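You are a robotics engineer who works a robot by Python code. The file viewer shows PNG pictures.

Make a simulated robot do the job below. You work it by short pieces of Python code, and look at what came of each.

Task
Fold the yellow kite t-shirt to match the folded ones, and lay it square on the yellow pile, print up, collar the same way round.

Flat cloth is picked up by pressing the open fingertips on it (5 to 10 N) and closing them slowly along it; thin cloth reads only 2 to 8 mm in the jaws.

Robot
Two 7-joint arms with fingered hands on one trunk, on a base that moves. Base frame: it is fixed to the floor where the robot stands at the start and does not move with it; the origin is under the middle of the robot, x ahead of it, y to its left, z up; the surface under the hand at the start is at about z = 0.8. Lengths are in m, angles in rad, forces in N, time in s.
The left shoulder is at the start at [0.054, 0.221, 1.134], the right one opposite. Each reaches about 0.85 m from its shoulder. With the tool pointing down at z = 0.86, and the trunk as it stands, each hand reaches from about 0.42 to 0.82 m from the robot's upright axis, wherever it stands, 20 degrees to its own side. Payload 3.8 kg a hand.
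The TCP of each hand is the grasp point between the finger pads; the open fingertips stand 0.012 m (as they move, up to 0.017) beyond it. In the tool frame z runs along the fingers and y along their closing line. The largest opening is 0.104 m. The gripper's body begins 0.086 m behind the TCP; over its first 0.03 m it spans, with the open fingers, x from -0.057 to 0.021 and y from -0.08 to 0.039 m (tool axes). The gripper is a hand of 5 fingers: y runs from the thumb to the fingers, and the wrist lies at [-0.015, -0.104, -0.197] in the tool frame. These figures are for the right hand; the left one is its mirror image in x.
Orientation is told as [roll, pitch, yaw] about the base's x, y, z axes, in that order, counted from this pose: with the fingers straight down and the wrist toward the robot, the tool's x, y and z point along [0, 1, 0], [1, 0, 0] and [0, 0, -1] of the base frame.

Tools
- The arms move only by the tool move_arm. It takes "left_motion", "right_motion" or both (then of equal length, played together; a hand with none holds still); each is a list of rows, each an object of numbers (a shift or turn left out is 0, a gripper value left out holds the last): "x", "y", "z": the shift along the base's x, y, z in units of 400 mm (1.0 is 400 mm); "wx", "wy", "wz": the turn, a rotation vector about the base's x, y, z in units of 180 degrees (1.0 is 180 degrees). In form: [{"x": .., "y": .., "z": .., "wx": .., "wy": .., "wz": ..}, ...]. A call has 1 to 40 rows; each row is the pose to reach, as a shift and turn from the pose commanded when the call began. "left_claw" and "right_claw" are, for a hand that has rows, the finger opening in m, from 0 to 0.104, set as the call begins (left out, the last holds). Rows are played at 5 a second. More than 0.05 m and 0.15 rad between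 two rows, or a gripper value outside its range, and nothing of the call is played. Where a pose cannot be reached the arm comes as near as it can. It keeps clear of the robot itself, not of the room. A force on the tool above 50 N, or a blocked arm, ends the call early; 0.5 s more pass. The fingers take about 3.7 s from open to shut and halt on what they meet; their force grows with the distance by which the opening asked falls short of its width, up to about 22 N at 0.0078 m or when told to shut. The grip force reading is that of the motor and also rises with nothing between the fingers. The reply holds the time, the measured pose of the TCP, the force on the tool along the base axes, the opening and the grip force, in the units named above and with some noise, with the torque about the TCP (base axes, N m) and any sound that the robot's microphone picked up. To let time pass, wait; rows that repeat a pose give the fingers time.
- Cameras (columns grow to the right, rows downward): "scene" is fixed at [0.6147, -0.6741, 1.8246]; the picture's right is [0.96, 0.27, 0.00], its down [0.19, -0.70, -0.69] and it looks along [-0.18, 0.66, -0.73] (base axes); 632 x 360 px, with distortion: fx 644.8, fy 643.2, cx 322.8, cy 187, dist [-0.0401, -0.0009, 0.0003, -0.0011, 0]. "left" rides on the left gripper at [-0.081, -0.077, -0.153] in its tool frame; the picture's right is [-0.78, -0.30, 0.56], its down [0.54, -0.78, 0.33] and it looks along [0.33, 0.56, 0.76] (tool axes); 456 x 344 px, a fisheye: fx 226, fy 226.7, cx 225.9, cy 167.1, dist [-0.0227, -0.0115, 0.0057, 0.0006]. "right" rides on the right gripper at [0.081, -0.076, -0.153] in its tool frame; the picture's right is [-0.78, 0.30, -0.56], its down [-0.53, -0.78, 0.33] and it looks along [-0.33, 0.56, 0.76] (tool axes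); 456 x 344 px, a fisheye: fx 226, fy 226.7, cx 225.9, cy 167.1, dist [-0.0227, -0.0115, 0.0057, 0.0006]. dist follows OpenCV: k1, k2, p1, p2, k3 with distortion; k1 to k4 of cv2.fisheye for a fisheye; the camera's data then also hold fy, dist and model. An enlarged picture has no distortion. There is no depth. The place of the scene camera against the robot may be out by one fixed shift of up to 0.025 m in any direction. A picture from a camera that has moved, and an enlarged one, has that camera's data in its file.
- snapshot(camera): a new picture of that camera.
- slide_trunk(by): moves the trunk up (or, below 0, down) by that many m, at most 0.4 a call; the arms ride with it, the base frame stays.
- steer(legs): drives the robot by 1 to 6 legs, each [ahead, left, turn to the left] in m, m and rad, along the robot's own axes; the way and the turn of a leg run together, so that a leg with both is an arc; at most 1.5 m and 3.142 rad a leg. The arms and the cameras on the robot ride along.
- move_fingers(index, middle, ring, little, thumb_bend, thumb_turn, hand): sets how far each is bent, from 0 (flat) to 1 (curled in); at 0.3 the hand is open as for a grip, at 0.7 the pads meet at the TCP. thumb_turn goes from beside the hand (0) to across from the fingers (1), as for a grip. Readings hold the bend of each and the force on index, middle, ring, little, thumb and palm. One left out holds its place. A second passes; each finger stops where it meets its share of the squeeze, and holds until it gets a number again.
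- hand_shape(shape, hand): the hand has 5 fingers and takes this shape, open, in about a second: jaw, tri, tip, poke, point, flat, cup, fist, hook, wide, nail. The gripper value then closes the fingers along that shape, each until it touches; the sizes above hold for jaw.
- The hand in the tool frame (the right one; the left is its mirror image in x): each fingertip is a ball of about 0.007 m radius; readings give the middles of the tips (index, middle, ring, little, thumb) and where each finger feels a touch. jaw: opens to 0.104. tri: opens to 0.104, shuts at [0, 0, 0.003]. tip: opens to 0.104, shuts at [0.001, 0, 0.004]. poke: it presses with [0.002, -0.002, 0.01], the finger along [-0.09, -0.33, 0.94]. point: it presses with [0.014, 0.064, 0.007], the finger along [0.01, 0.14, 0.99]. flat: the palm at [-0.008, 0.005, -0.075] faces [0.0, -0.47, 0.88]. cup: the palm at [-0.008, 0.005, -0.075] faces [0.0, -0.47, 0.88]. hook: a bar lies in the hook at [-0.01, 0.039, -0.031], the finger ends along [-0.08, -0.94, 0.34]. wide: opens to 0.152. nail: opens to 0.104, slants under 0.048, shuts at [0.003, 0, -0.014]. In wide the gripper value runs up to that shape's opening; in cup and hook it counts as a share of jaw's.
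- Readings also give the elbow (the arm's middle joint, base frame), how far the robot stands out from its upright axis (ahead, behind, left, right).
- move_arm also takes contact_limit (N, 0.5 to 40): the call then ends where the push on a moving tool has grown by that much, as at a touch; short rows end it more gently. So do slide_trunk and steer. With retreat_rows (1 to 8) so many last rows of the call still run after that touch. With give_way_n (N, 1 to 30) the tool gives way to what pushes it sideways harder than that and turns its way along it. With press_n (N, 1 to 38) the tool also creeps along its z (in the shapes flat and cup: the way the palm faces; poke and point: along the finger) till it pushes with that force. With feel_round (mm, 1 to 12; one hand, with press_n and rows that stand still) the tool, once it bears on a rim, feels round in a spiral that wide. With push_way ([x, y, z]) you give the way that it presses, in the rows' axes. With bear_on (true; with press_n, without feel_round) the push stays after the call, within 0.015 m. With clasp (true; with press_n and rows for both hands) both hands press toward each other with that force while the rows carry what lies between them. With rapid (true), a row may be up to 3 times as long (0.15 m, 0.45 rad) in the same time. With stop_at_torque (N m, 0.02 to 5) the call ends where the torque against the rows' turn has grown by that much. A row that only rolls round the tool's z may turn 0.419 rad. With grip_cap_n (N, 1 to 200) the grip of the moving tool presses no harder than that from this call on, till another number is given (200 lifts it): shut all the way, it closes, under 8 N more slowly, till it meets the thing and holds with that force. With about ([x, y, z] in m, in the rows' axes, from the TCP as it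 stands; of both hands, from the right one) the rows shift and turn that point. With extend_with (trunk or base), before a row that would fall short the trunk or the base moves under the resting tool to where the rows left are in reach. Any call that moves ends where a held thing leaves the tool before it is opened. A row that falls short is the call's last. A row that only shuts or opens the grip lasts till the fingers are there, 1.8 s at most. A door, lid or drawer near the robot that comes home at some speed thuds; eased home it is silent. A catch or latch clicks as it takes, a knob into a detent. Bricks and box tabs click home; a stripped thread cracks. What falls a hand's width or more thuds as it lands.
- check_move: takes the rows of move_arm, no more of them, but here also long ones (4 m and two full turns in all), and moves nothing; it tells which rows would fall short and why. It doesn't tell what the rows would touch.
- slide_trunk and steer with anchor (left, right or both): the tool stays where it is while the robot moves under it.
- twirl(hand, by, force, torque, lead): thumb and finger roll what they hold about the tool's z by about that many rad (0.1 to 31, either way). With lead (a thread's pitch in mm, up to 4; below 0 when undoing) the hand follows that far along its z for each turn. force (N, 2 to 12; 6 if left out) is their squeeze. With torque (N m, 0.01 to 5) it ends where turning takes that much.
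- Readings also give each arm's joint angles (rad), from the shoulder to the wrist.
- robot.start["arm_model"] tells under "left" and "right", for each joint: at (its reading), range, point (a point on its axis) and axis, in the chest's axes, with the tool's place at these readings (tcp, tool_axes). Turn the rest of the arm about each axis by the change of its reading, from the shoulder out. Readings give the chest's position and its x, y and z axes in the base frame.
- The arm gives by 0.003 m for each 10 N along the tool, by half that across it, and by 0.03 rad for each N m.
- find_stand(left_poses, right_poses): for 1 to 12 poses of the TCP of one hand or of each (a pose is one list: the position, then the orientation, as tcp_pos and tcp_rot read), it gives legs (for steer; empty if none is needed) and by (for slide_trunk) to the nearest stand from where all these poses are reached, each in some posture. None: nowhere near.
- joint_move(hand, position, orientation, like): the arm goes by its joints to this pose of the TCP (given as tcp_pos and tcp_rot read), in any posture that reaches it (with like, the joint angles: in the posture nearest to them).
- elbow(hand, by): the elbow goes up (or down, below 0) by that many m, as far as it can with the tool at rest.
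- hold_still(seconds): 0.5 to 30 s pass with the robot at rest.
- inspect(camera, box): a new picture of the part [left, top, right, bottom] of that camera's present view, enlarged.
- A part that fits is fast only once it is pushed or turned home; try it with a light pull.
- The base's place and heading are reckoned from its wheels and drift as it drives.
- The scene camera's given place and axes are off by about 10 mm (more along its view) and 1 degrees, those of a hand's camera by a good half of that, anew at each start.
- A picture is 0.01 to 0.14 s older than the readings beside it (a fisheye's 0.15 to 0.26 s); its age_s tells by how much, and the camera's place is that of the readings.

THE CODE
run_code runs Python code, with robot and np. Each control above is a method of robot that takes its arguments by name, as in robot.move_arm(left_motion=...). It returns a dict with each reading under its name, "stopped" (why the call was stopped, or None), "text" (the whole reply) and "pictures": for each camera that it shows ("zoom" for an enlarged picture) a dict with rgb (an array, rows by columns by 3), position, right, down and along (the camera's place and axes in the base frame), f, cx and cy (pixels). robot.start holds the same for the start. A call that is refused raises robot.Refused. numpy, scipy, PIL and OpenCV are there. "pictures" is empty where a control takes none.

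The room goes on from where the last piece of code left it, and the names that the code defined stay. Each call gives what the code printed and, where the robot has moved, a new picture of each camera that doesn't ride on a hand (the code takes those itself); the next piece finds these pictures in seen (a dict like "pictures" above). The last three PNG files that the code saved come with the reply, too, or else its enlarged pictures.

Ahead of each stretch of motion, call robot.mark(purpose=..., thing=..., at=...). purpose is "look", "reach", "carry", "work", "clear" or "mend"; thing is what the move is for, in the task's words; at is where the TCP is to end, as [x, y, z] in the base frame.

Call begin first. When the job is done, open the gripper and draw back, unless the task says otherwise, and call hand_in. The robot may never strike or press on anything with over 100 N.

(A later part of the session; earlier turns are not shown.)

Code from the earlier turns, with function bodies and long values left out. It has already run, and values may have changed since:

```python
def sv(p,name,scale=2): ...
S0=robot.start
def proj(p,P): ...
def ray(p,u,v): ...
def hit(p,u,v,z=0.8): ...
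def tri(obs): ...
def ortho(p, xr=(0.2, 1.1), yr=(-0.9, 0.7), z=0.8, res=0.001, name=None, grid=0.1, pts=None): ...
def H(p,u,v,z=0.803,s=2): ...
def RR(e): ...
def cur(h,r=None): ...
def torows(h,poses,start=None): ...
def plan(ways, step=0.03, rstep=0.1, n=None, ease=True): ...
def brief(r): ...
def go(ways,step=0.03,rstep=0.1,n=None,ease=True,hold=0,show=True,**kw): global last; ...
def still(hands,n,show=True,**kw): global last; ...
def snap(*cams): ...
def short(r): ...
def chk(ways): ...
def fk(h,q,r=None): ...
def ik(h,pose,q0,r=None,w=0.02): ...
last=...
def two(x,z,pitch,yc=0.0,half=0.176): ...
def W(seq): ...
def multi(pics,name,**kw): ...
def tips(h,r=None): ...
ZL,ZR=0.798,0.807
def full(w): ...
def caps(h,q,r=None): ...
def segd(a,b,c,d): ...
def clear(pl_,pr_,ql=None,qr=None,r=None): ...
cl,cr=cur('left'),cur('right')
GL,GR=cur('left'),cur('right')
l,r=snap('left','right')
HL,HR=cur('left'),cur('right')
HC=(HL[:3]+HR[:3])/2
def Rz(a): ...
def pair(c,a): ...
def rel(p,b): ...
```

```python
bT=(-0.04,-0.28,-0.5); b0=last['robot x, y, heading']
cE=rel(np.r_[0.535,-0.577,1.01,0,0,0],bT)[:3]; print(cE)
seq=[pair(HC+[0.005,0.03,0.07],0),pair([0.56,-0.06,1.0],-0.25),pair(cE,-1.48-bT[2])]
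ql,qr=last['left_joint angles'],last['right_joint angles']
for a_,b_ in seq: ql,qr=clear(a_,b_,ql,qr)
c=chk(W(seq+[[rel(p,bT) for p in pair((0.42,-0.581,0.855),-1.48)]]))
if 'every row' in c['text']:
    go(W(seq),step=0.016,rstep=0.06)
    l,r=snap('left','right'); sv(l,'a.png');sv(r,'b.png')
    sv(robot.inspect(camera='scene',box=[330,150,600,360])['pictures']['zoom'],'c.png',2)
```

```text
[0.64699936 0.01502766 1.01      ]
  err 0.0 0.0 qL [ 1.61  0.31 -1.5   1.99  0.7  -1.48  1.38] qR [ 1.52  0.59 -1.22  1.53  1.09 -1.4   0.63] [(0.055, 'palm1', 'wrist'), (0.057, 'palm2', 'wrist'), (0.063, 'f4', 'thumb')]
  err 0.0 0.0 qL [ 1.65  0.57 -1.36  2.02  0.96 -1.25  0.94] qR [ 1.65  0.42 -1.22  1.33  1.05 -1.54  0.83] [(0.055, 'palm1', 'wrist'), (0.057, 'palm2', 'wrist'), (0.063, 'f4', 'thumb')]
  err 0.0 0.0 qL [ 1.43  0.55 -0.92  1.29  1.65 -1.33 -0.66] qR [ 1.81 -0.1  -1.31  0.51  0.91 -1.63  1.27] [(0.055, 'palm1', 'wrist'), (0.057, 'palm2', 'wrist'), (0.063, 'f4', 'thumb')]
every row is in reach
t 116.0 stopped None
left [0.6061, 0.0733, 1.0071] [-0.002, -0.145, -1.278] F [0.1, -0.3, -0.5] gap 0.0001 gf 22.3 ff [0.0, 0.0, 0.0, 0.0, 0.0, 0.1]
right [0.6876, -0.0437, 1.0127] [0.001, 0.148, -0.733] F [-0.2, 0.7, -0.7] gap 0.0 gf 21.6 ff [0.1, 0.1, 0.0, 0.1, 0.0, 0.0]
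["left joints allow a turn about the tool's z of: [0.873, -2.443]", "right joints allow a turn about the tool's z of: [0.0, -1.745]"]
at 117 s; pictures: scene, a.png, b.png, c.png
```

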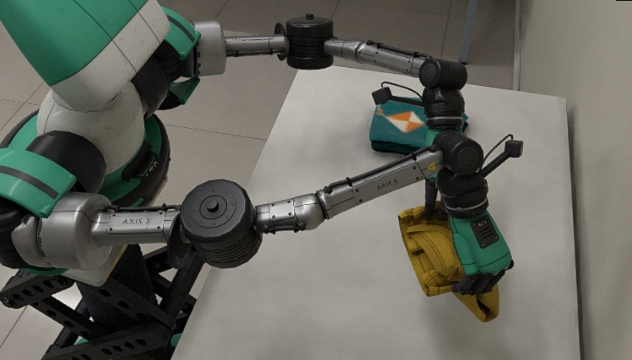

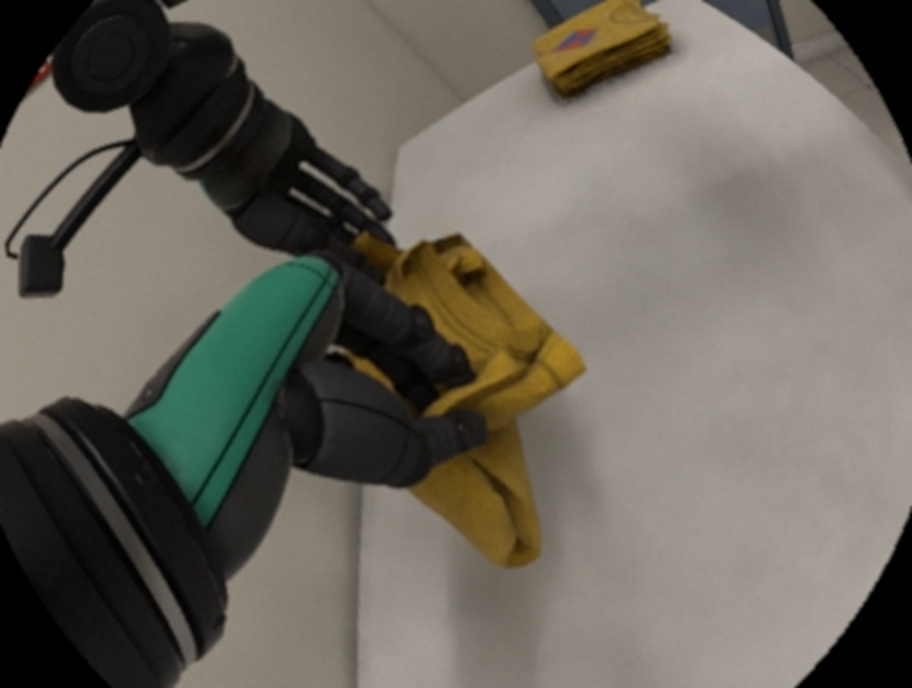

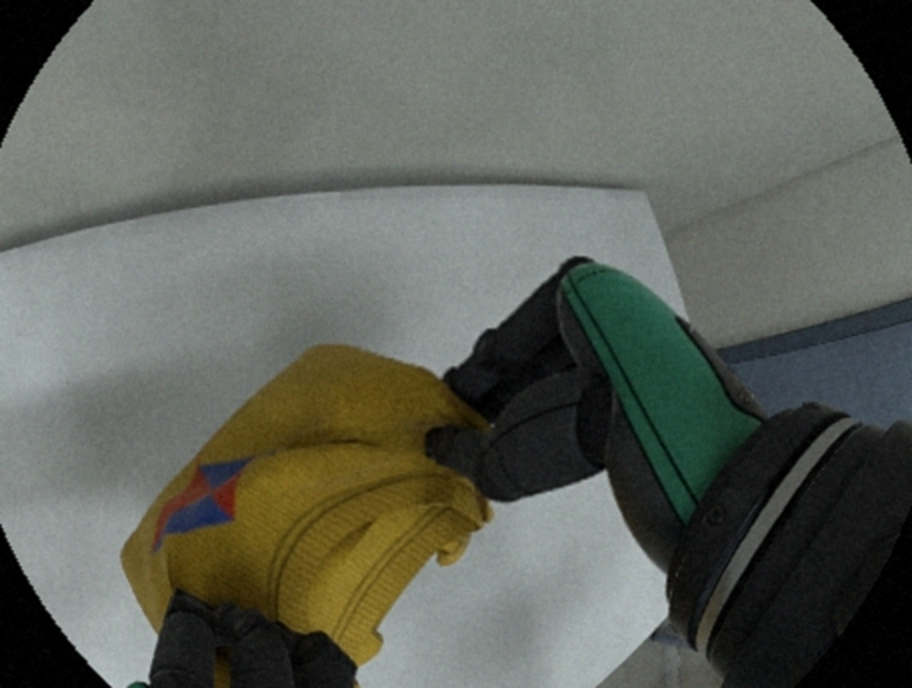

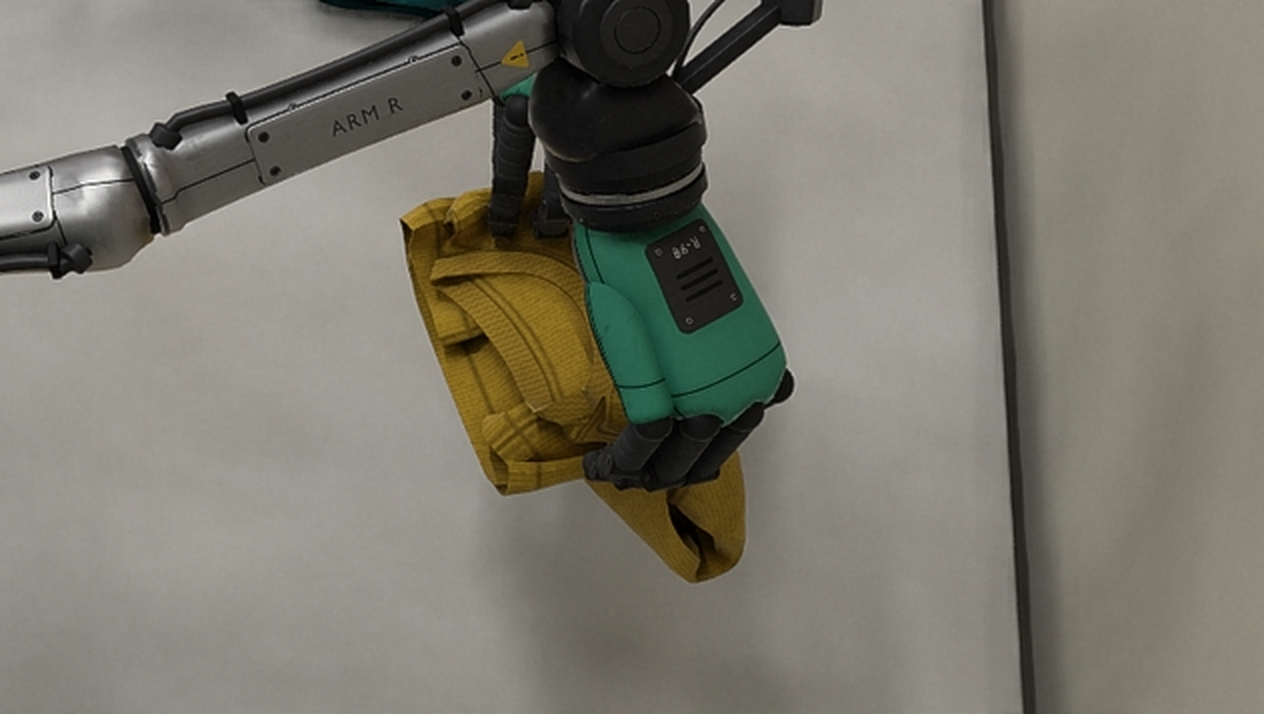

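```python
wall=hit(l,815/2,52/2,0.0); print('wall foot',wall, 'table corner',hit(r,646/2,191/2,ZR),hit(l,400/2,146/2,ZL))
th=bT[2]-b0[2]; d=Rz(-b0[2]-th/2)@np.array([bT[0]-b0[0],bT[1]-b0[1],0])/np.sinc(th/2/np.pi); leg=[float(d[0]),float(d[1]),float(th)]; print(leg)
if wall[1]<-1.1:
    robot.mark(purpose='carry',thing='folded yellow kite t-shirt (to the yellow pile)',at=[0.54,-0.65,1.01])
    last=robot.steer(legs=[leg]); brief(last); print(last['robot x, y, heading'],last['stands out'])
    l,r=snap('left','right'); sv(l,'a.png');sv(r,'b.png')
```

```text
wall foot [-0.53369452 -1.51072194  0.        ] table corner [ 0.93688448 -0.65365596  0.807     ] [ 0.91259749 -0.64520523  0.798     ]
[0.031199874260266092, -0.2810672373542204, -0.495]
t 120.1 stopped None
left [0.5308, -0.5017, 1.0066] [-0.002, -0.145, -1.768] F [0.0, 0.1, -0.4] gap 0.0001 gf 21.4 ff [0.1, 0.1, 0.1, 0.0, 0.0, 0.1]
right [0.5467, -0.6428, 1.0127] [0.002, 0.148, -1.225] F [0.3, 0.6, -0.4] gap 0.0 gf 22.0 ff [0.1, 0.0, 0.1, 0.0, 0.0, 0.0]
[-0.0373, -0.2783, -0.495] [0.74, 0.36, 0.44, 0.33]
at 121 s; pictures: scene, a.png, b.png
```

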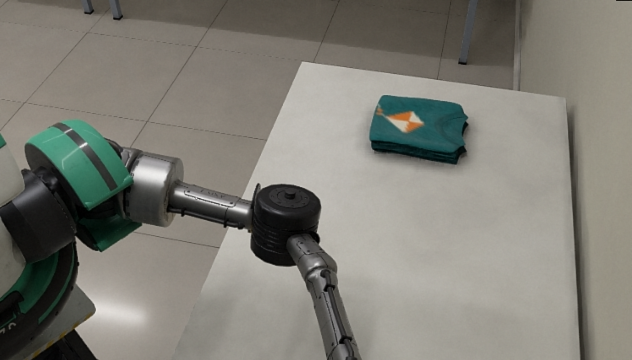

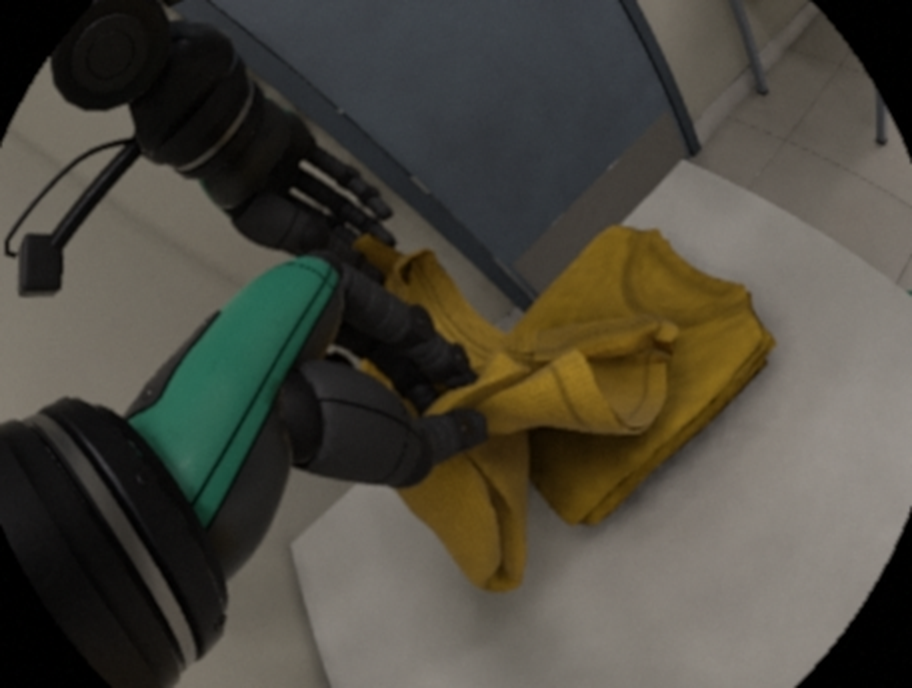

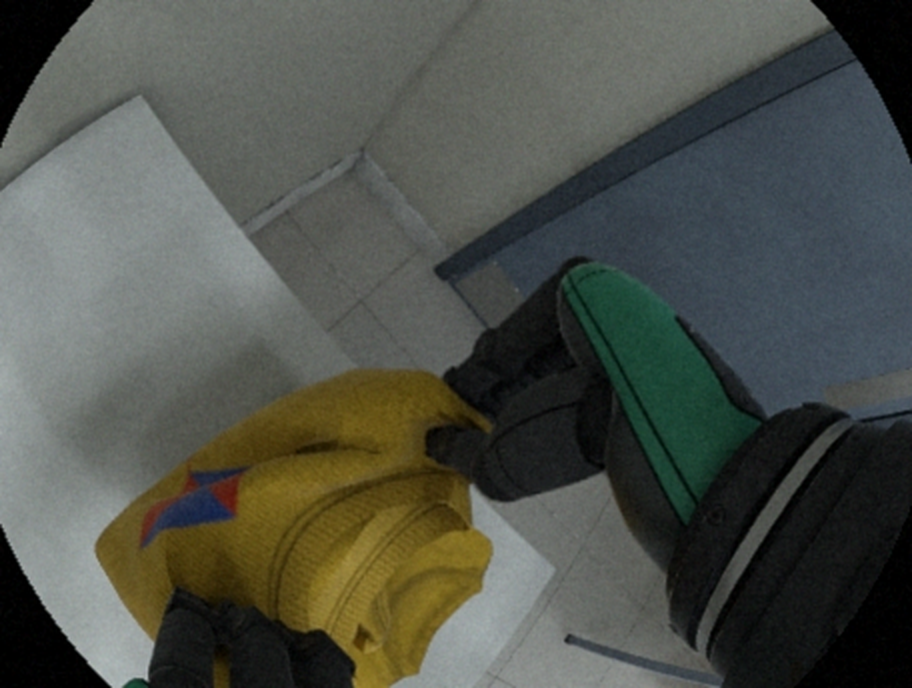

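```python
zl=robot.inspect(camera='left',box=[170,95,400,310])['pictures']['zoom'];sv(zl,'a.png',2)
zr=robot.inspect(camera='right',box=[40,160,280,344])['pictures']['zoom'];sv(zr,'b.png',2)
l2,r2=snap('left','right'); sv(l2,'c.png')
print(l['position'],r['position'])
```

```text
[ 0.4709 -0.3898  1.1471] [ 0.6051 -0.5656  1.1753]
at 121 s; pictures: a.png, b.png, c.png
```

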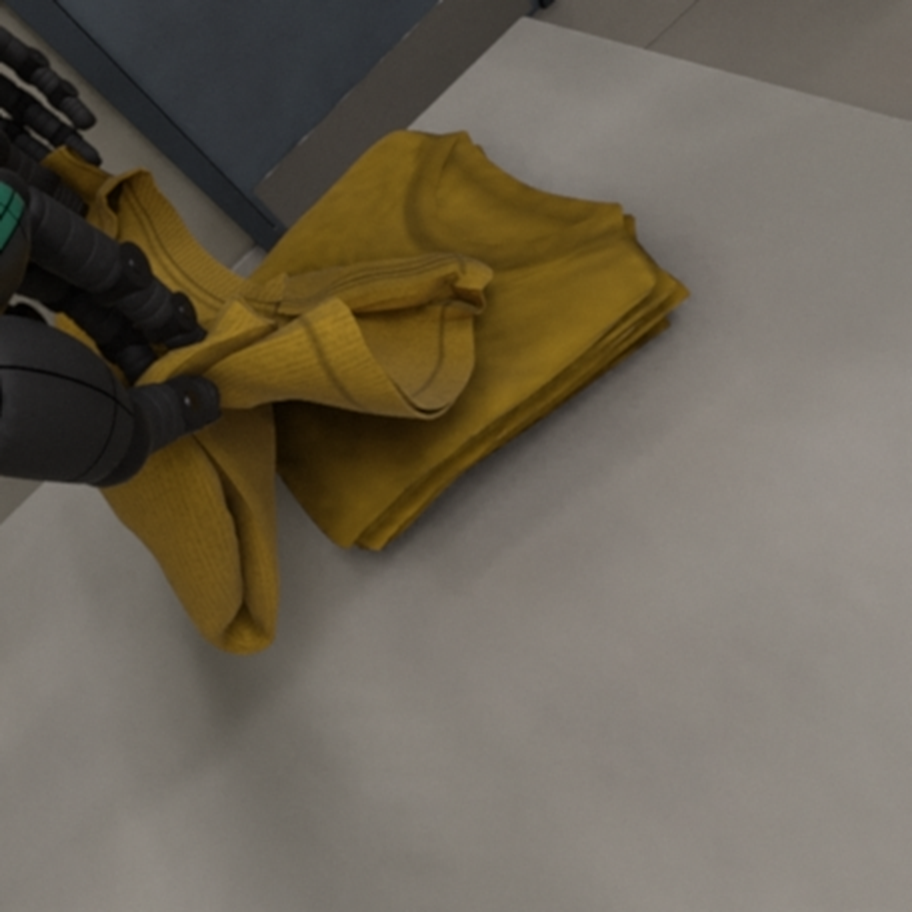

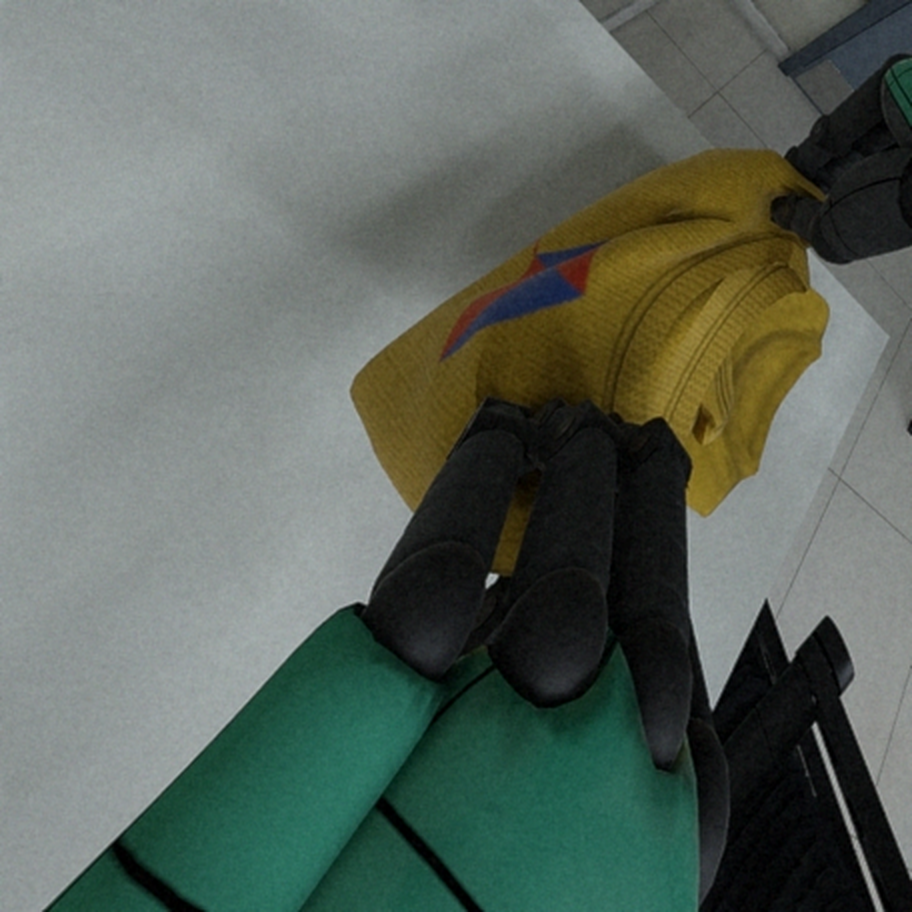

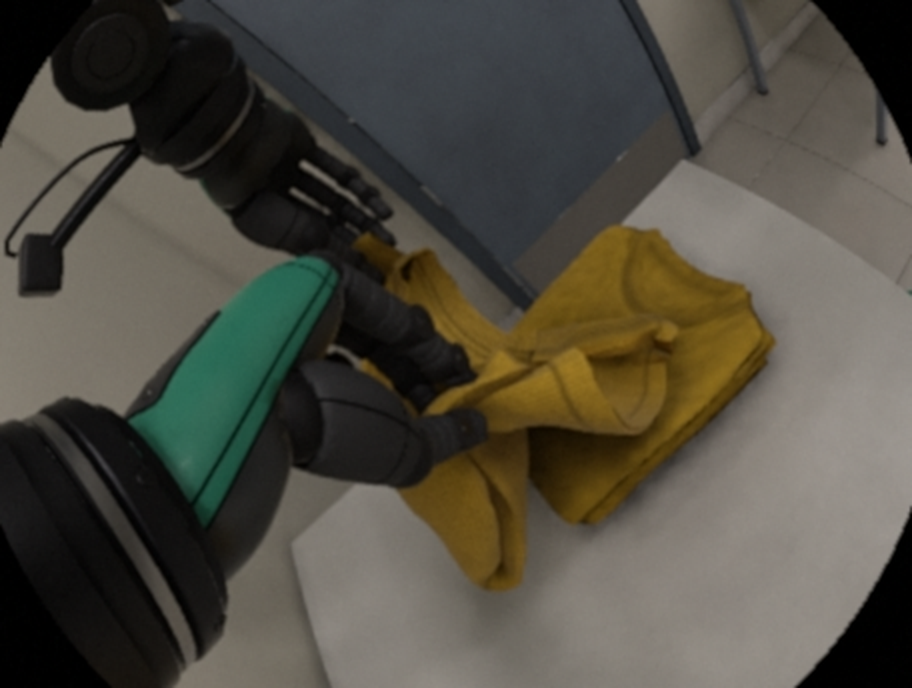

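```python
def T2(a,b): X,e=tri([(zl,a[0]/2,a[1]/2),(zr,b[0]/2,b[1]/2)]); return X.round(3),round(e[0],4)
print('hem right corner',T2((470,290),(705,425)))
print('pile collar tip R',T2((466,132),(821,355)))
print('pile collar tip L',T2((620,204),(757,475)))
print('table corner',T2((525,17),(888,337)))
print('fold left corner',T2((240,652),(352,385)))
print('own collar tip R',T2((148,172),(790,268)))
for z in (0.83,0.84): print(z,[hit(zl,u/2,v/2,z).round(3) for u,v in [(466,132),(620,204),(400,131),(655,275),(342,546),(280,475)]])
print('table',hit(zl,525/2,17/2,ZL),hit(zl,412/2,127/2,ZL),hit(zl,911/2,120/2,ZL))
for z in (1.0,0.97,0.95,0.93): print(z,'hem left corner',hit(zl,425/2,417/2,z).round(3),'hem mid',hit(zl,472/2,370/2,z).round(3),'hem R',hit(zl,470/2,290/2,z).round(3))
ortho(zl,xr=(0.2,0.66),yr=(-0.76,-0.4),z=0.835,res=0.0005,name='a.png',grid=0.05)
```

```text
hem right corner (array([ 0.426, -0.536,  0.87 ]), np.float64(0.0002))
pile collar tip R (array([ 0.35 , -0.636,  0.839]), np.float64(0.0003))
pile collar tip L (array([ 0.345, -0.535,  0.845]), np.float64(0.0001))
table corner (array([ 0.234, -0.725,  0.782]), np.float64(0.0012))
fold left corner (array([ 0.602, -0.457,  0.901]), np.float64(0.0019))
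own collar tip R (array([ 0.503, -0.626,  0.985]), np.float64(0.0042))
0.83 [array([ 0.347, -0.642,  0.83 ]), array([ 0.339, -0.542,  0.83 ]), array([ 0.368, -0.681,  0.83 ]), array([ 0.36 , -0.504,  0.83 ]), array([ 0.559, -0.49 ,  0.83 ]), array([ 0.569, -0.541,  0.83 ])]
0.84 [array([ 0.351, -0.634,  0.84 ]), array([ 0.343, -0.537,  0.84 ]), array([ 0.372, -0.672,  0.84 ]), array([ 0.363, -0.501,  0.84 ]), array([ 0.557, -0.487,  0.84 ]), array([ 0.566, -0.536,  0.84 ])]
table [ 0.24361241 -0.71157617  0.798     ] [ 0.35091908 -0.70510726  0.798     ] [ 0.22933139 -0.50232126  0.798     ]
1.0 hem left corner [ 0.477 -0.449  1.   ] hem mid [ 0.461 -0.451  1.   ] hem R [ 0.447 -0.468  1.   ]
0.97 hem left corner [ 0.478 -0.461  0.97 ] hem mid [ 0.459 -0.463  0.97 ] hem R [ 0.442 -0.483  0.97 ]
0.95 hem left corner [ 0.479 -0.469  0.95 ] hem mid [ 0.458 -0.472  0.95 ] hem R [ 0.439 -0.494  0.95 ]
0.93 hem left corner [ 0.48  -0.477  0.93 ] hem mid [ 0.456 -0.48   0.93 ] hem R [ 0.436 -0.504  0.93 ]
at 121 s; pictures: a.png
```

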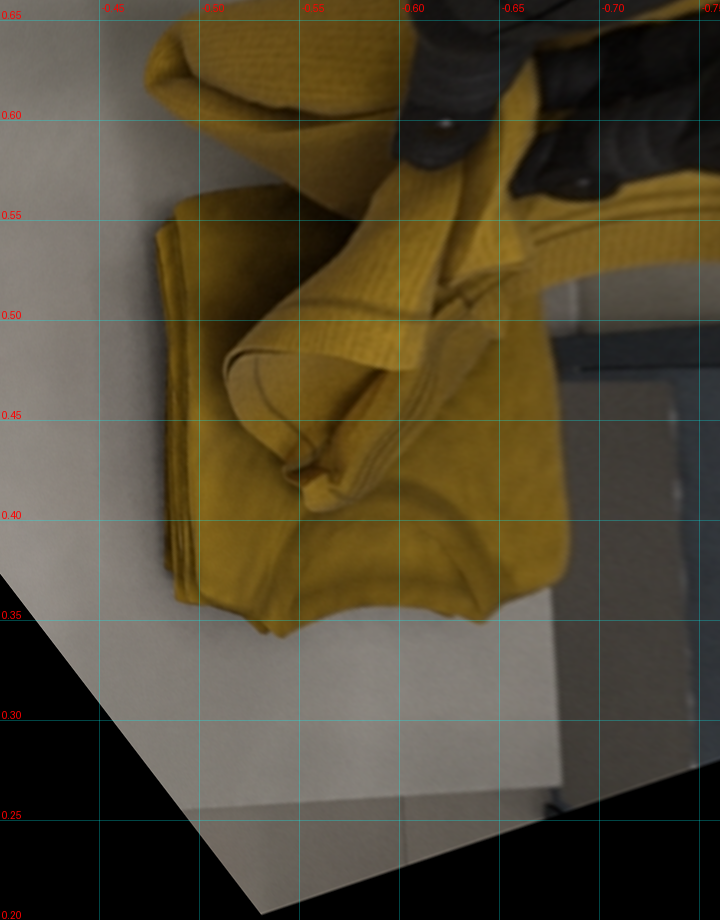

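```python
bN=list(last['robot x, y, heading'])
def clear2(pl_,pr_,ql,qr,b):
    # poses in the base frame, for a robot standing at b
    sl=ik('left',rel(pl_,b),ql,S0); sr=ik('right',rel(pr_,b),qr,S0)
    cl,cr=caps('left',sl[0],S0),caps('right',sr[0],S0)
    D=min(segd(a[0],a[1],b_[0],b_[1])-a[2]-b_[2] for a in cl.values() for b_ in cr.values())
    print('   err',round(sl[1],3),round(sr[1],3),'L j2,j4,j6',sl[0][[1,3,5]].round(2),'R',sr[0][[1,3,5]].round(2),'clear',round(D,3))
    return sl[0],sr[0]
def asif(p,b):
    q=rel(p,b); q[:3]=Rz(bN[2])@q[:3]+[bN[0],bN[1],0]; q[5]+=bN[2]; return q
PSI0=1.536
way=[((0.62,-0.33,0.96),0.85),((0.55,-0.29,0.89),0.7),((0.47,-0.25,0.815),0.6),((0.53,-0.27,1.0),0.6),((0.53,-0.575,1.0),0.06),((0.415,-0.58,0.855),0.06)]
for hd in (-0.25,-0.15,-0.05):
    b=(bN[0],bN[1],hd); print(hd); ql=[1.4,0.5,-1.1,1.5,1.3,-1.3,0]; qr=[1.5,0.4,-1.3,1.3,0.9,-1.6,1.2]; seq=[]
    for c,psi in way:
        a_,b_=pair(c,psi-PSI0); ql,qr=clear2(a_,b_,np.array(ql),np.array(qr),b); seq.append((asif(a_,b),asif(b_,b)))
    chk(W(seq))
```

```text
-0.25
   err 0.0 0.018 L j2,j4,j6 [ 0.89  1.76 -1.05] R [-0.38  0.19 -1.2 ] clear 0.045
   err 0.0 0.0 L j2,j4,j6 [ 1.15  1.96 -0.85] R [-0.2   0.72 -1.45] clear 0.055
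   err 0.0 0.0 L j2,j4,j6 [ 1.39  2.12 -0.57] R [-0.07  1.17 -1.59] clear 0.055
   err 0.0 0.0 L j2,j4,j6 [ 1.24  1.98 -1.07] R [-0.2   0.82 -1.7 ] clear 0.055
   err 0.0 0.0 L j2,j4,j6 [ 0.15  0.95 -1.29] R [ 0.48  1.17 -1.84] clear 0.055
   err 0.0 0.0 L j2,j4,j6 [ 0.33  1.49 -0.98] R [ 0.88  1.78 -1.73] clear 0.055
right hand would fall short: row 1, 2 (row 1: the arm is stretched; short by 0.102 m and 0.401 rad; another posture of the arm reaches the last pose; with extend_with the robot looks for a place from which the rows are in reach)
-0.15
   err 0.0 0.007 L j2,j4,j6 [ 0.72  1.65 -1.08] R [-0.28  0.2  -1.26] clear 0.05
   err 0.0 0.0 L j2,j4,j6 [ 0.96  1.87 -0.93] R [ 0.    0.94 -1.52] clear 0.055
   err 0.0 0.0 L j2,j4,j6 [ 1.21  2.04 -0.7 ] R [ 0.08  1.3  -1.64] clear 0.055
   err 0.0 0.0 L j2,j4,j6 [ 1.04  1.9  -1.14] R [-0.02  1.01 -1.78] clear 0.055
   err 0.0 0.0 L j2,j4,j6 [-0.07  0.72 -1.33] R [ 0.66  1.31 -1.89] clear 0.055
   err 0.0 0.0 L j2,j4,j6 [ 0.17  1.37 -1.04] R [ 1.04  1.88 -1.72] clear 0.055
right hand would fall short: row 1 (row 1: the arm is stretched; short by 0.042 m and 0.227 rad; another posture of the arm reaches the last pose; with extend_with the robot looks for a place from which the rows are in reach)
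-0.05
   err 0.0 0.0 L j2,j4,j6 [ 0.56  1.54 -1.09] R [-0.04  0.49 -1.39] clear 0.055
   err 0.0 0.0 L j2,j4,j6 [ 0.79  1.77 -0.98] R [ 0.18  1.12 -1.59] clear 0.055
   err 0.0 0.0 L j2,j4,j6 [ 1.03  1.96 -0.8 ] R [ 0.23  1.42 -1.69] clear 0.055
   err 0.0 0.0 L j2,j4,j6 [ 0.86  1.8  -1.19] R [ 0.15  1.17 -1.84] clear 0.055
   err 0.001 0.0 L j2,j4,j6 [-0.37  0.27 -1.37] R [ 0.83  1.44 -1.92] clear 0.056
   err 0.0 0.0 L j2,j4,j6 [ 0.01  1.24 -1.09] R [ 1.22  1.97 -1.69] clear 0.055
every row is in reach
at 121 s; pictures: scene
```

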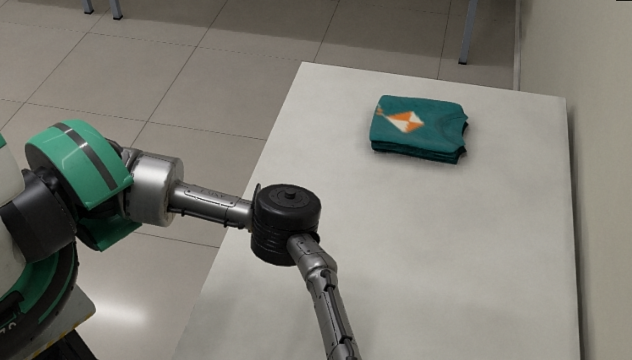

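```python
robot.mark(purpose='mend',thing='folded yellow kite t-shirt (hem half slipped from the right pinch: lay it flat beside the pile)',at=[0.51,-0.31,0.82])
last=robot.steer(legs=[[0,0,0.4]],contact_limit=30); brief(last); print(last['robot x, y, heading'])
l,r=snap('left','right'); sv(l,'a.png');sv(r,'b.png')
```

```text
t 124.5 stopped None
left [0.5723, -0.2637, 1.0066] [-0.002, -0.145, -1.372] F [-0.1, 0.1, -0.6] gap 0.0001 gf 22.0 ff [0.0, 0.0, 0.1, 0.0, 0.0, 0.1]
right [0.6417, -0.3877, 1.0128] [0.002, 0.149, -0.827] F [0.3, 0.2, -0.2] gap 0.0 gf 22.2 ff [0.0, 0.1, 0.0, 0.1, 0.1, 0.1]
[-0.035, -0.2814, -0.096]
at 125 s; pictures: scene, a.png, b.png
```

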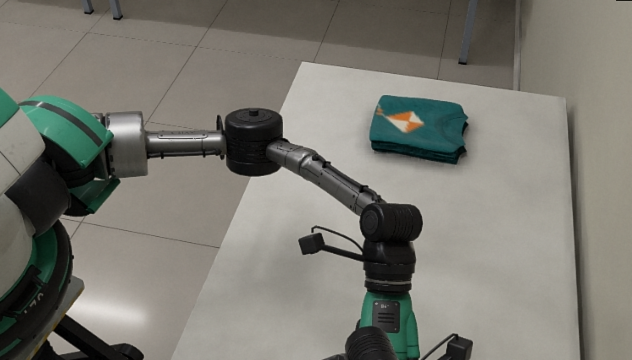

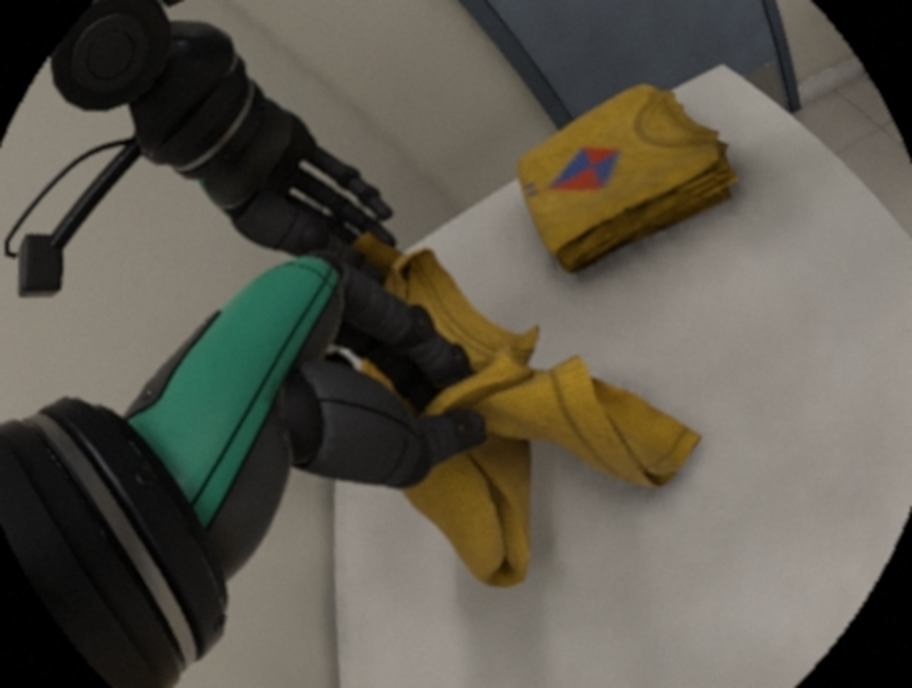

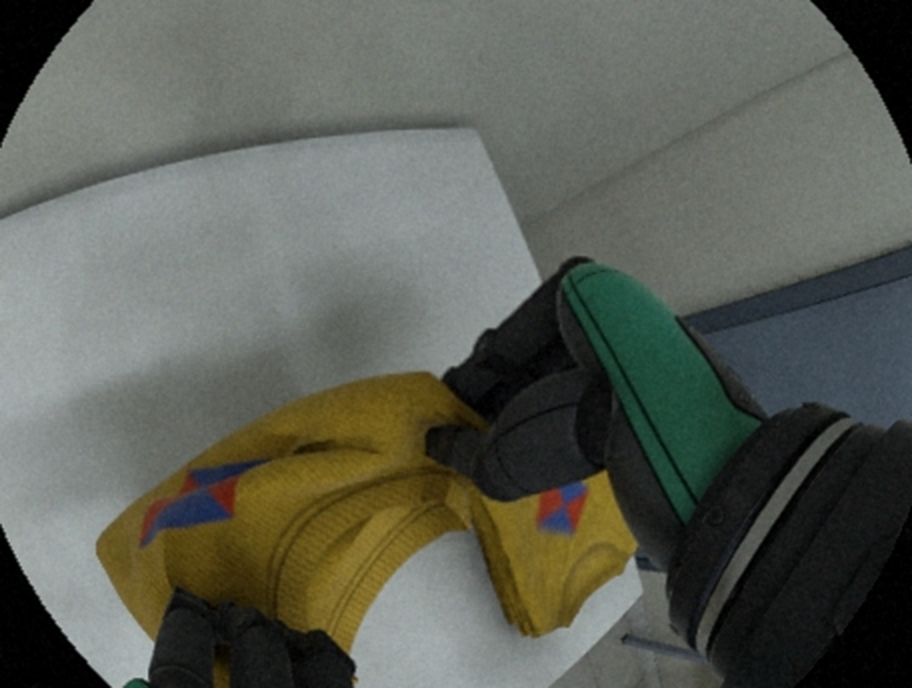

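```python
zl=robot.inspect(camera='left',box=[190,130,370,310])['pictures']['zoom'];sv(zl,'a.png',2)
l2=snap('left')[0]
for z in (0.92,0.88,0.86,0.84): print(z,'H',hit(l2,700/2,437/2,z).round(3),'hem bend',hit(l2,655/2,485/2,z).round(3),'G',hit(l2,505/2,582/2,z).round(3))
print(l2['position'],cur('left'),cur('right'))
zr=robot.inspect(camera='right',box=[40,160,280,344])['pictures']['zoom'];sv(zr,'b.png',2)
sv(l2,'c.png')
```

```text
0.92 H [ 0.483 -0.25   0.92 ] hem bend [ 0.512 -0.234  0.92 ] G [ 0.604 -0.201  0.92 ]
0.88 H [ 0.485 -0.262  0.88 ] hem bend [ 0.519 -0.243  0.88 ] G [ 0.626 -0.203  0.88 ]
0.86 H [ 0.486 -0.267  0.86 ] hem bend [ 0.522 -0.247  0.86 ] G [ 0.638 -0.205  0.86 ]
0.84 H [ 0.487 -0.273  0.84 ] hem bend [ 0.525 -0.251  0.84 ] G [ 0.649 -0.206  0.84 ]
[ 0.4737 -0.1845  1.1472] [ 0.5723 -0.2637  1.0066 -0.002  -0.145  -1.372 ] [ 0.6417 -0.3877  1.0128  0.002   0.149  -0.827 ]
at 125 s; pictures: a.png, b.png, c.png
```

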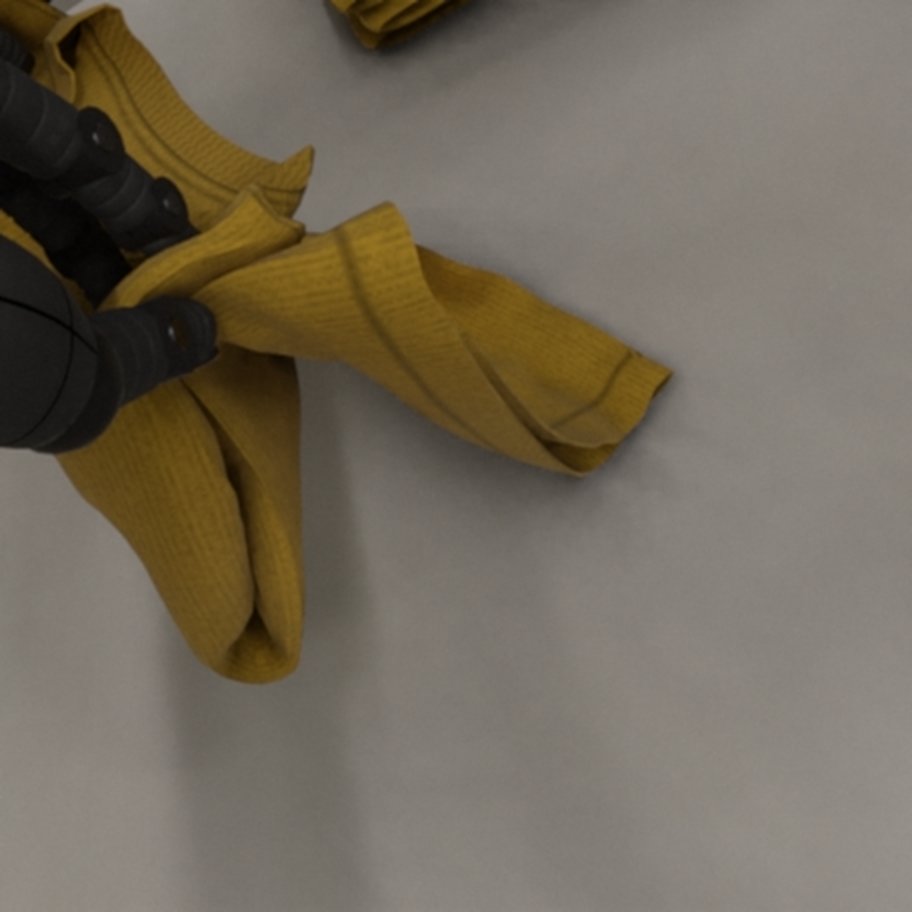

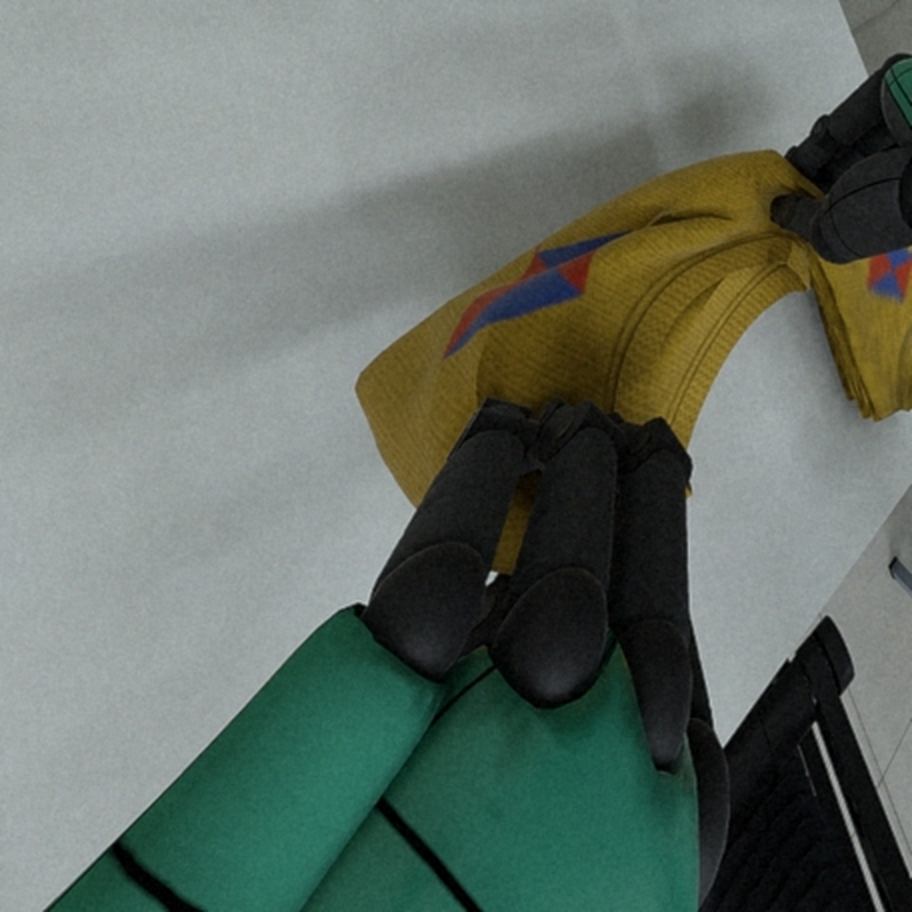

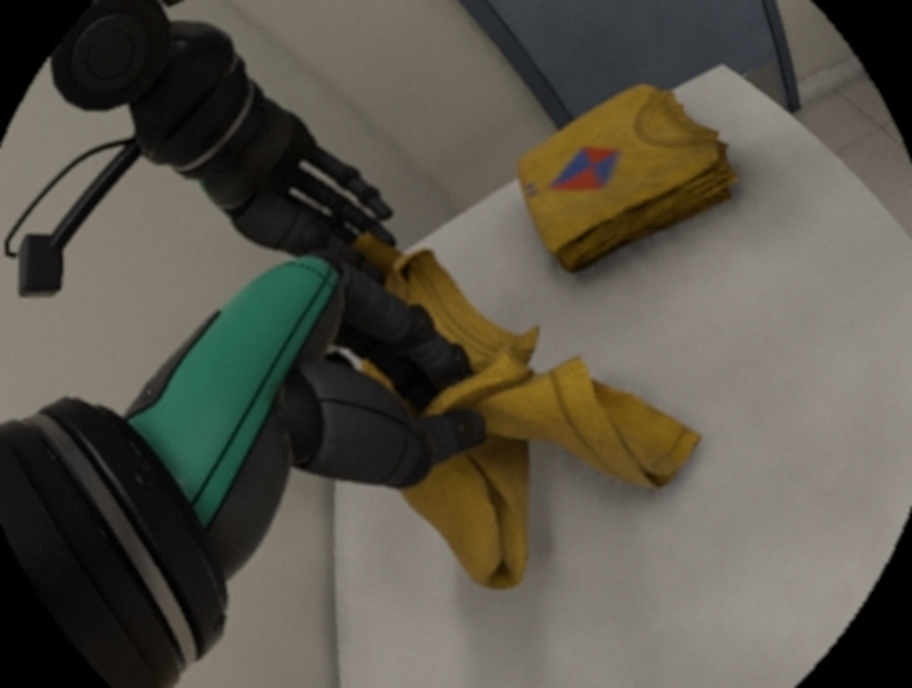

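```python
C0=np.array([0.62,-0.36]); p0=1.15; dpsi=-0.87
def rot2(a,v): return Rz(a)[:2,:2]@np.array(v)
def lay(f,z,de=0,dn=0):
    psi=p0+dpsi*f
    c=C0+rot2(p0,np.array([0.034,0.106])*f)+rot2(p0+dpsi,[-de,dn])
    return pair([c[0],c[1],z],psi-PSI0)
s1=[lay(0,0.995),lay(0.03,0.965),lay(0.35,0.935),lay(0.65,0.905,0,0.01)]
s2=[lay(0.9,0.87,0.025,0.02),lay(1,0.84,0.06,0.03),lay(1,0.822,0.09,0.03)]
print(np.round([s[0] for s in s1+s2],3)); print(np.round([s[1] for s in s1+s2],3))
c=chk(W(s1+s2))
if 'every row' in c['text']:
    go(W(s1),step=0.014,rstep=0.07)
    l,r=snap('left','right'); sv(l,'a.png');sv(r,'b.png')
    sv(robot.inspect(camera='left',box=[170,100,380,310])['pictures']['zoom'],'c.png',2)
```

```text
[[ 0.553 -0.334  0.992  0.    -0.145 -0.686]
 [ 0.551 -0.33   0.962  0.    -0.145 -0.712]
 [ 0.535 -0.289  0.932  0.    -0.145 -0.991]
 [ 0.521 -0.244  0.902  0.    -0.145 -1.252]
 [ 0.487 -0.215  0.867  0.    -0.145 -1.469]
 [ 0.448 -0.206  0.837  0.    -0.145 -1.556]
 [ 0.419 -0.214  0.819  0.    -0.145 -1.556]]
[[ 0.687 -0.386  0.998 -0.002  0.153 -0.138]
 [ 0.684 -0.386  0.968 -0.002  0.153 -0.164]
 [ 0.647 -0.379  0.938 -0.002  0.153 -0.443]
 [ 0.606 -0.36   0.908 -0.002  0.153 -0.704]
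 [ 0.545 -0.346  0.873 -0.002  0.153 -0.921]
 [ 0.494 -0.341  0.843 -0.002  0.153 -1.008]
 [ 0.466 -0.35   0.825 -0.002  0.153 -1.008]]
right hand would fall short: row 1, 2 (row 1: the arm is stretched; short by 0.013 m and 0.175 rad; another posture of the arm reaches the last pose; with extend_with the robot looks for a place from which the rows are in reach)
at 125 s; pictures: scene
```

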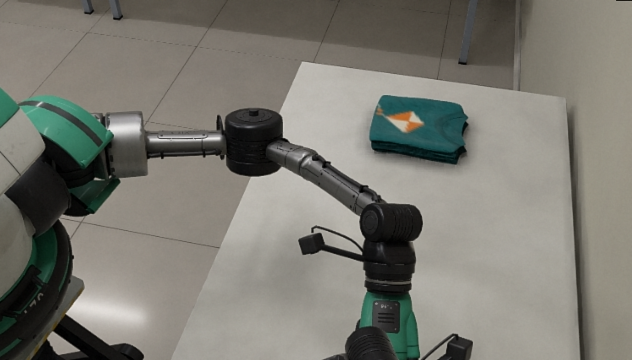

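```python
C0=np.array([0.597,-0.35]); p0=1.15; dpsi=-0.85
s1=[lay(0,1.005),lay(0.03,0.965),lay(0.35,0.935),lay(0.65,0.905,0,0.01)]
s2=[lay(0.9,0.87,0.025,0.02),lay(1,0.84,0.06,0.03),lay(1,0.822,0.085,0.03)]
c=chk(W(s1+s2))
if 'every row' in c['text']:
    go(W(s1),step=0.014,rstep=0.07)
    l,r=snap('left','right'); sv(l,'a.png');sv(r,'b.png')
    sv(robot.inspect(camera='left',box=[170,100,380,310])['pictures']['zoom'],'c.png',2)
```

```text
every row is in reach
t 130.5 stopped None
left [0.4971, -0.2351, 0.9023] [-0.002, -0.143, -1.237] F [0.3, -0.3, -0.4] gap 0.0003 gf 21.4 ff [0.1, 0.0, 0.0, 0.0, 0.0, 0.0]
right [0.583, -0.3496, 0.9077] [-0.005, 0.157, -0.688] F [0.1, 0.1, -0.4] gap 0.0 gf 22.0 ff [0.1, 0.0, 0.0, 0.0, 0.1, 0.1]
["left joints allow a turn about the tool's z of: [2.269, -2.443]", "right joints allow a turn about the tool's z of: [0.524, -2.094]"]
at 131 s; pictures: scene, a.png, b.png, c.png
```

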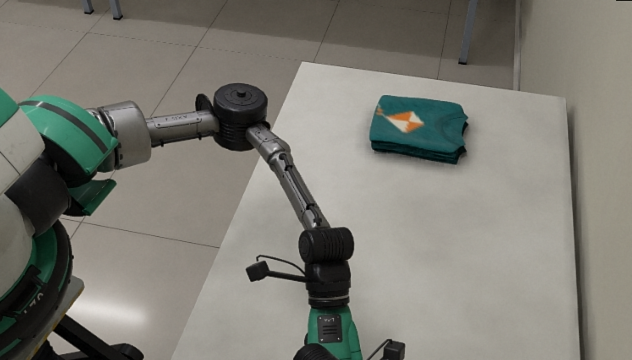

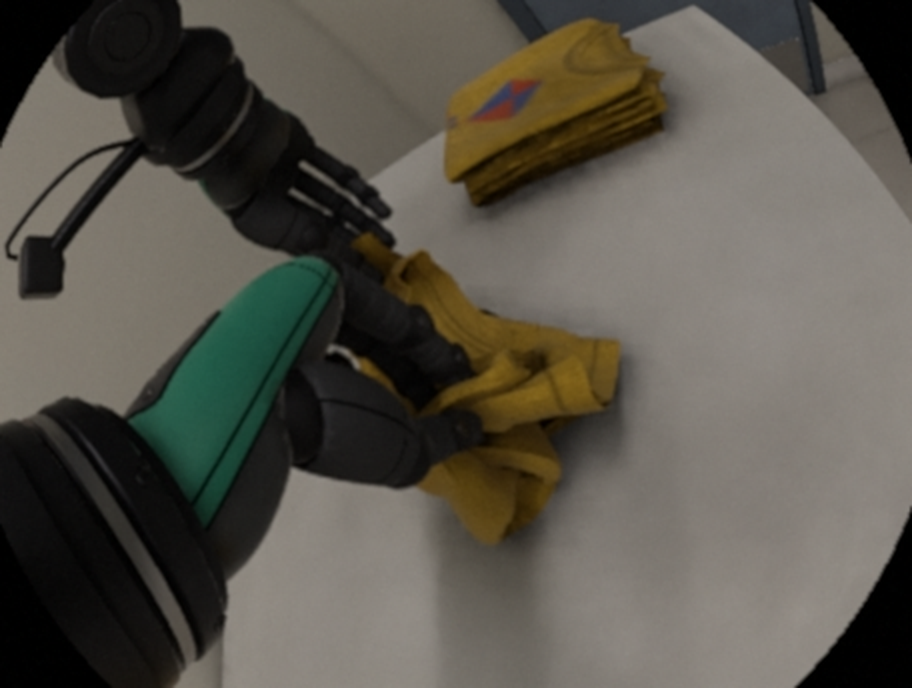

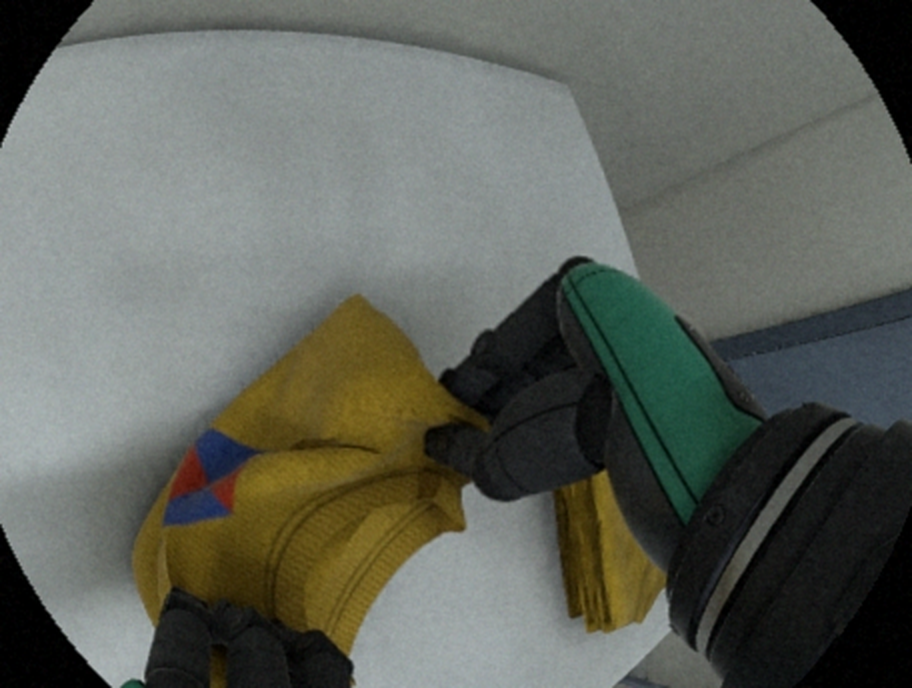

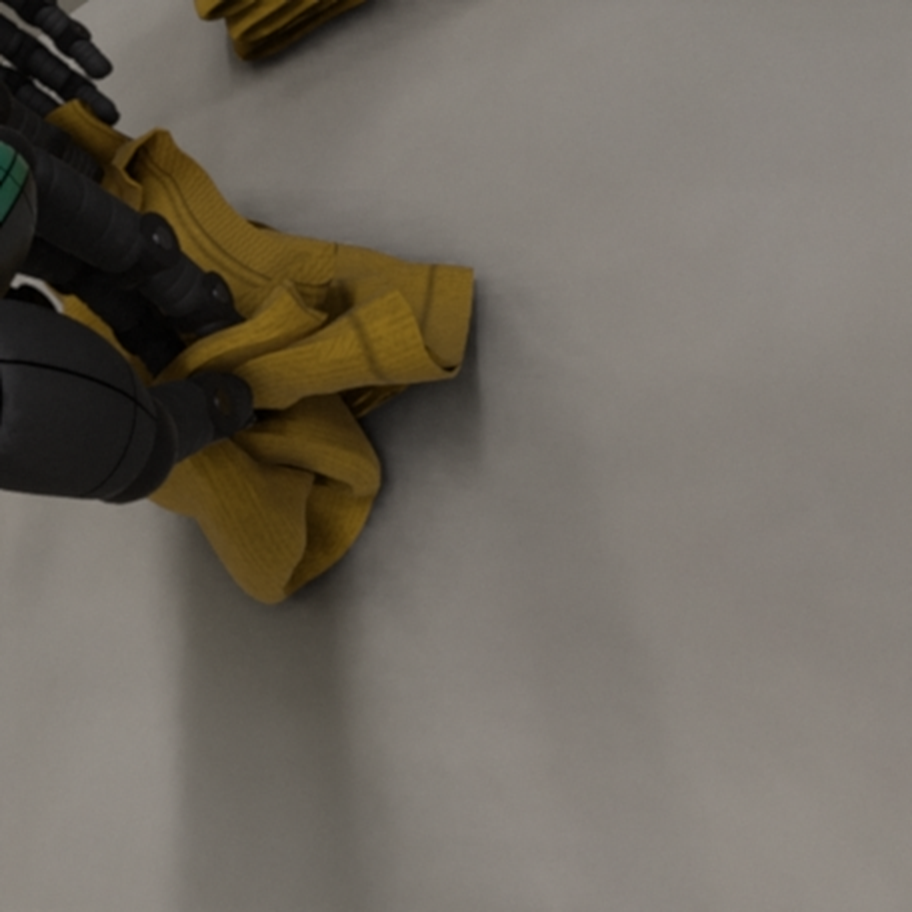

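```python
print('H',hit(l,618/2,342/2,ZL+0.003).round(3),'hem touch',hit(l,606/2,408/2,ZL+0.01).round(3),'G',hit(l,495/2,543/2,ZL+0.015).round(3),'pleat',hit(l,560/2,470/2,ZL+0.03).round(3),'F',hit(r,358/2,296/2,ZR+0.01).round(3))
print(l['position'],r['position'])
multi([l,r],'a.png',xr=(0.36,0.76),yr=(-0.52,-0.1),z=0.805,res=0.0007,grid=0.05)
```

```text
H [ 0.448 -0.308  0.801] hem touch [ 0.459 -0.264  0.808] G [ 0.528 -0.192  0.813] pleat [ 0.481 -0.227  0.828] F [ 0.662 -0.353  0.817]
[ 0.3886 -0.1702  1.0425] [ 0.5955 -0.253   1.0705]
at 131 s; pictures: a.png
```

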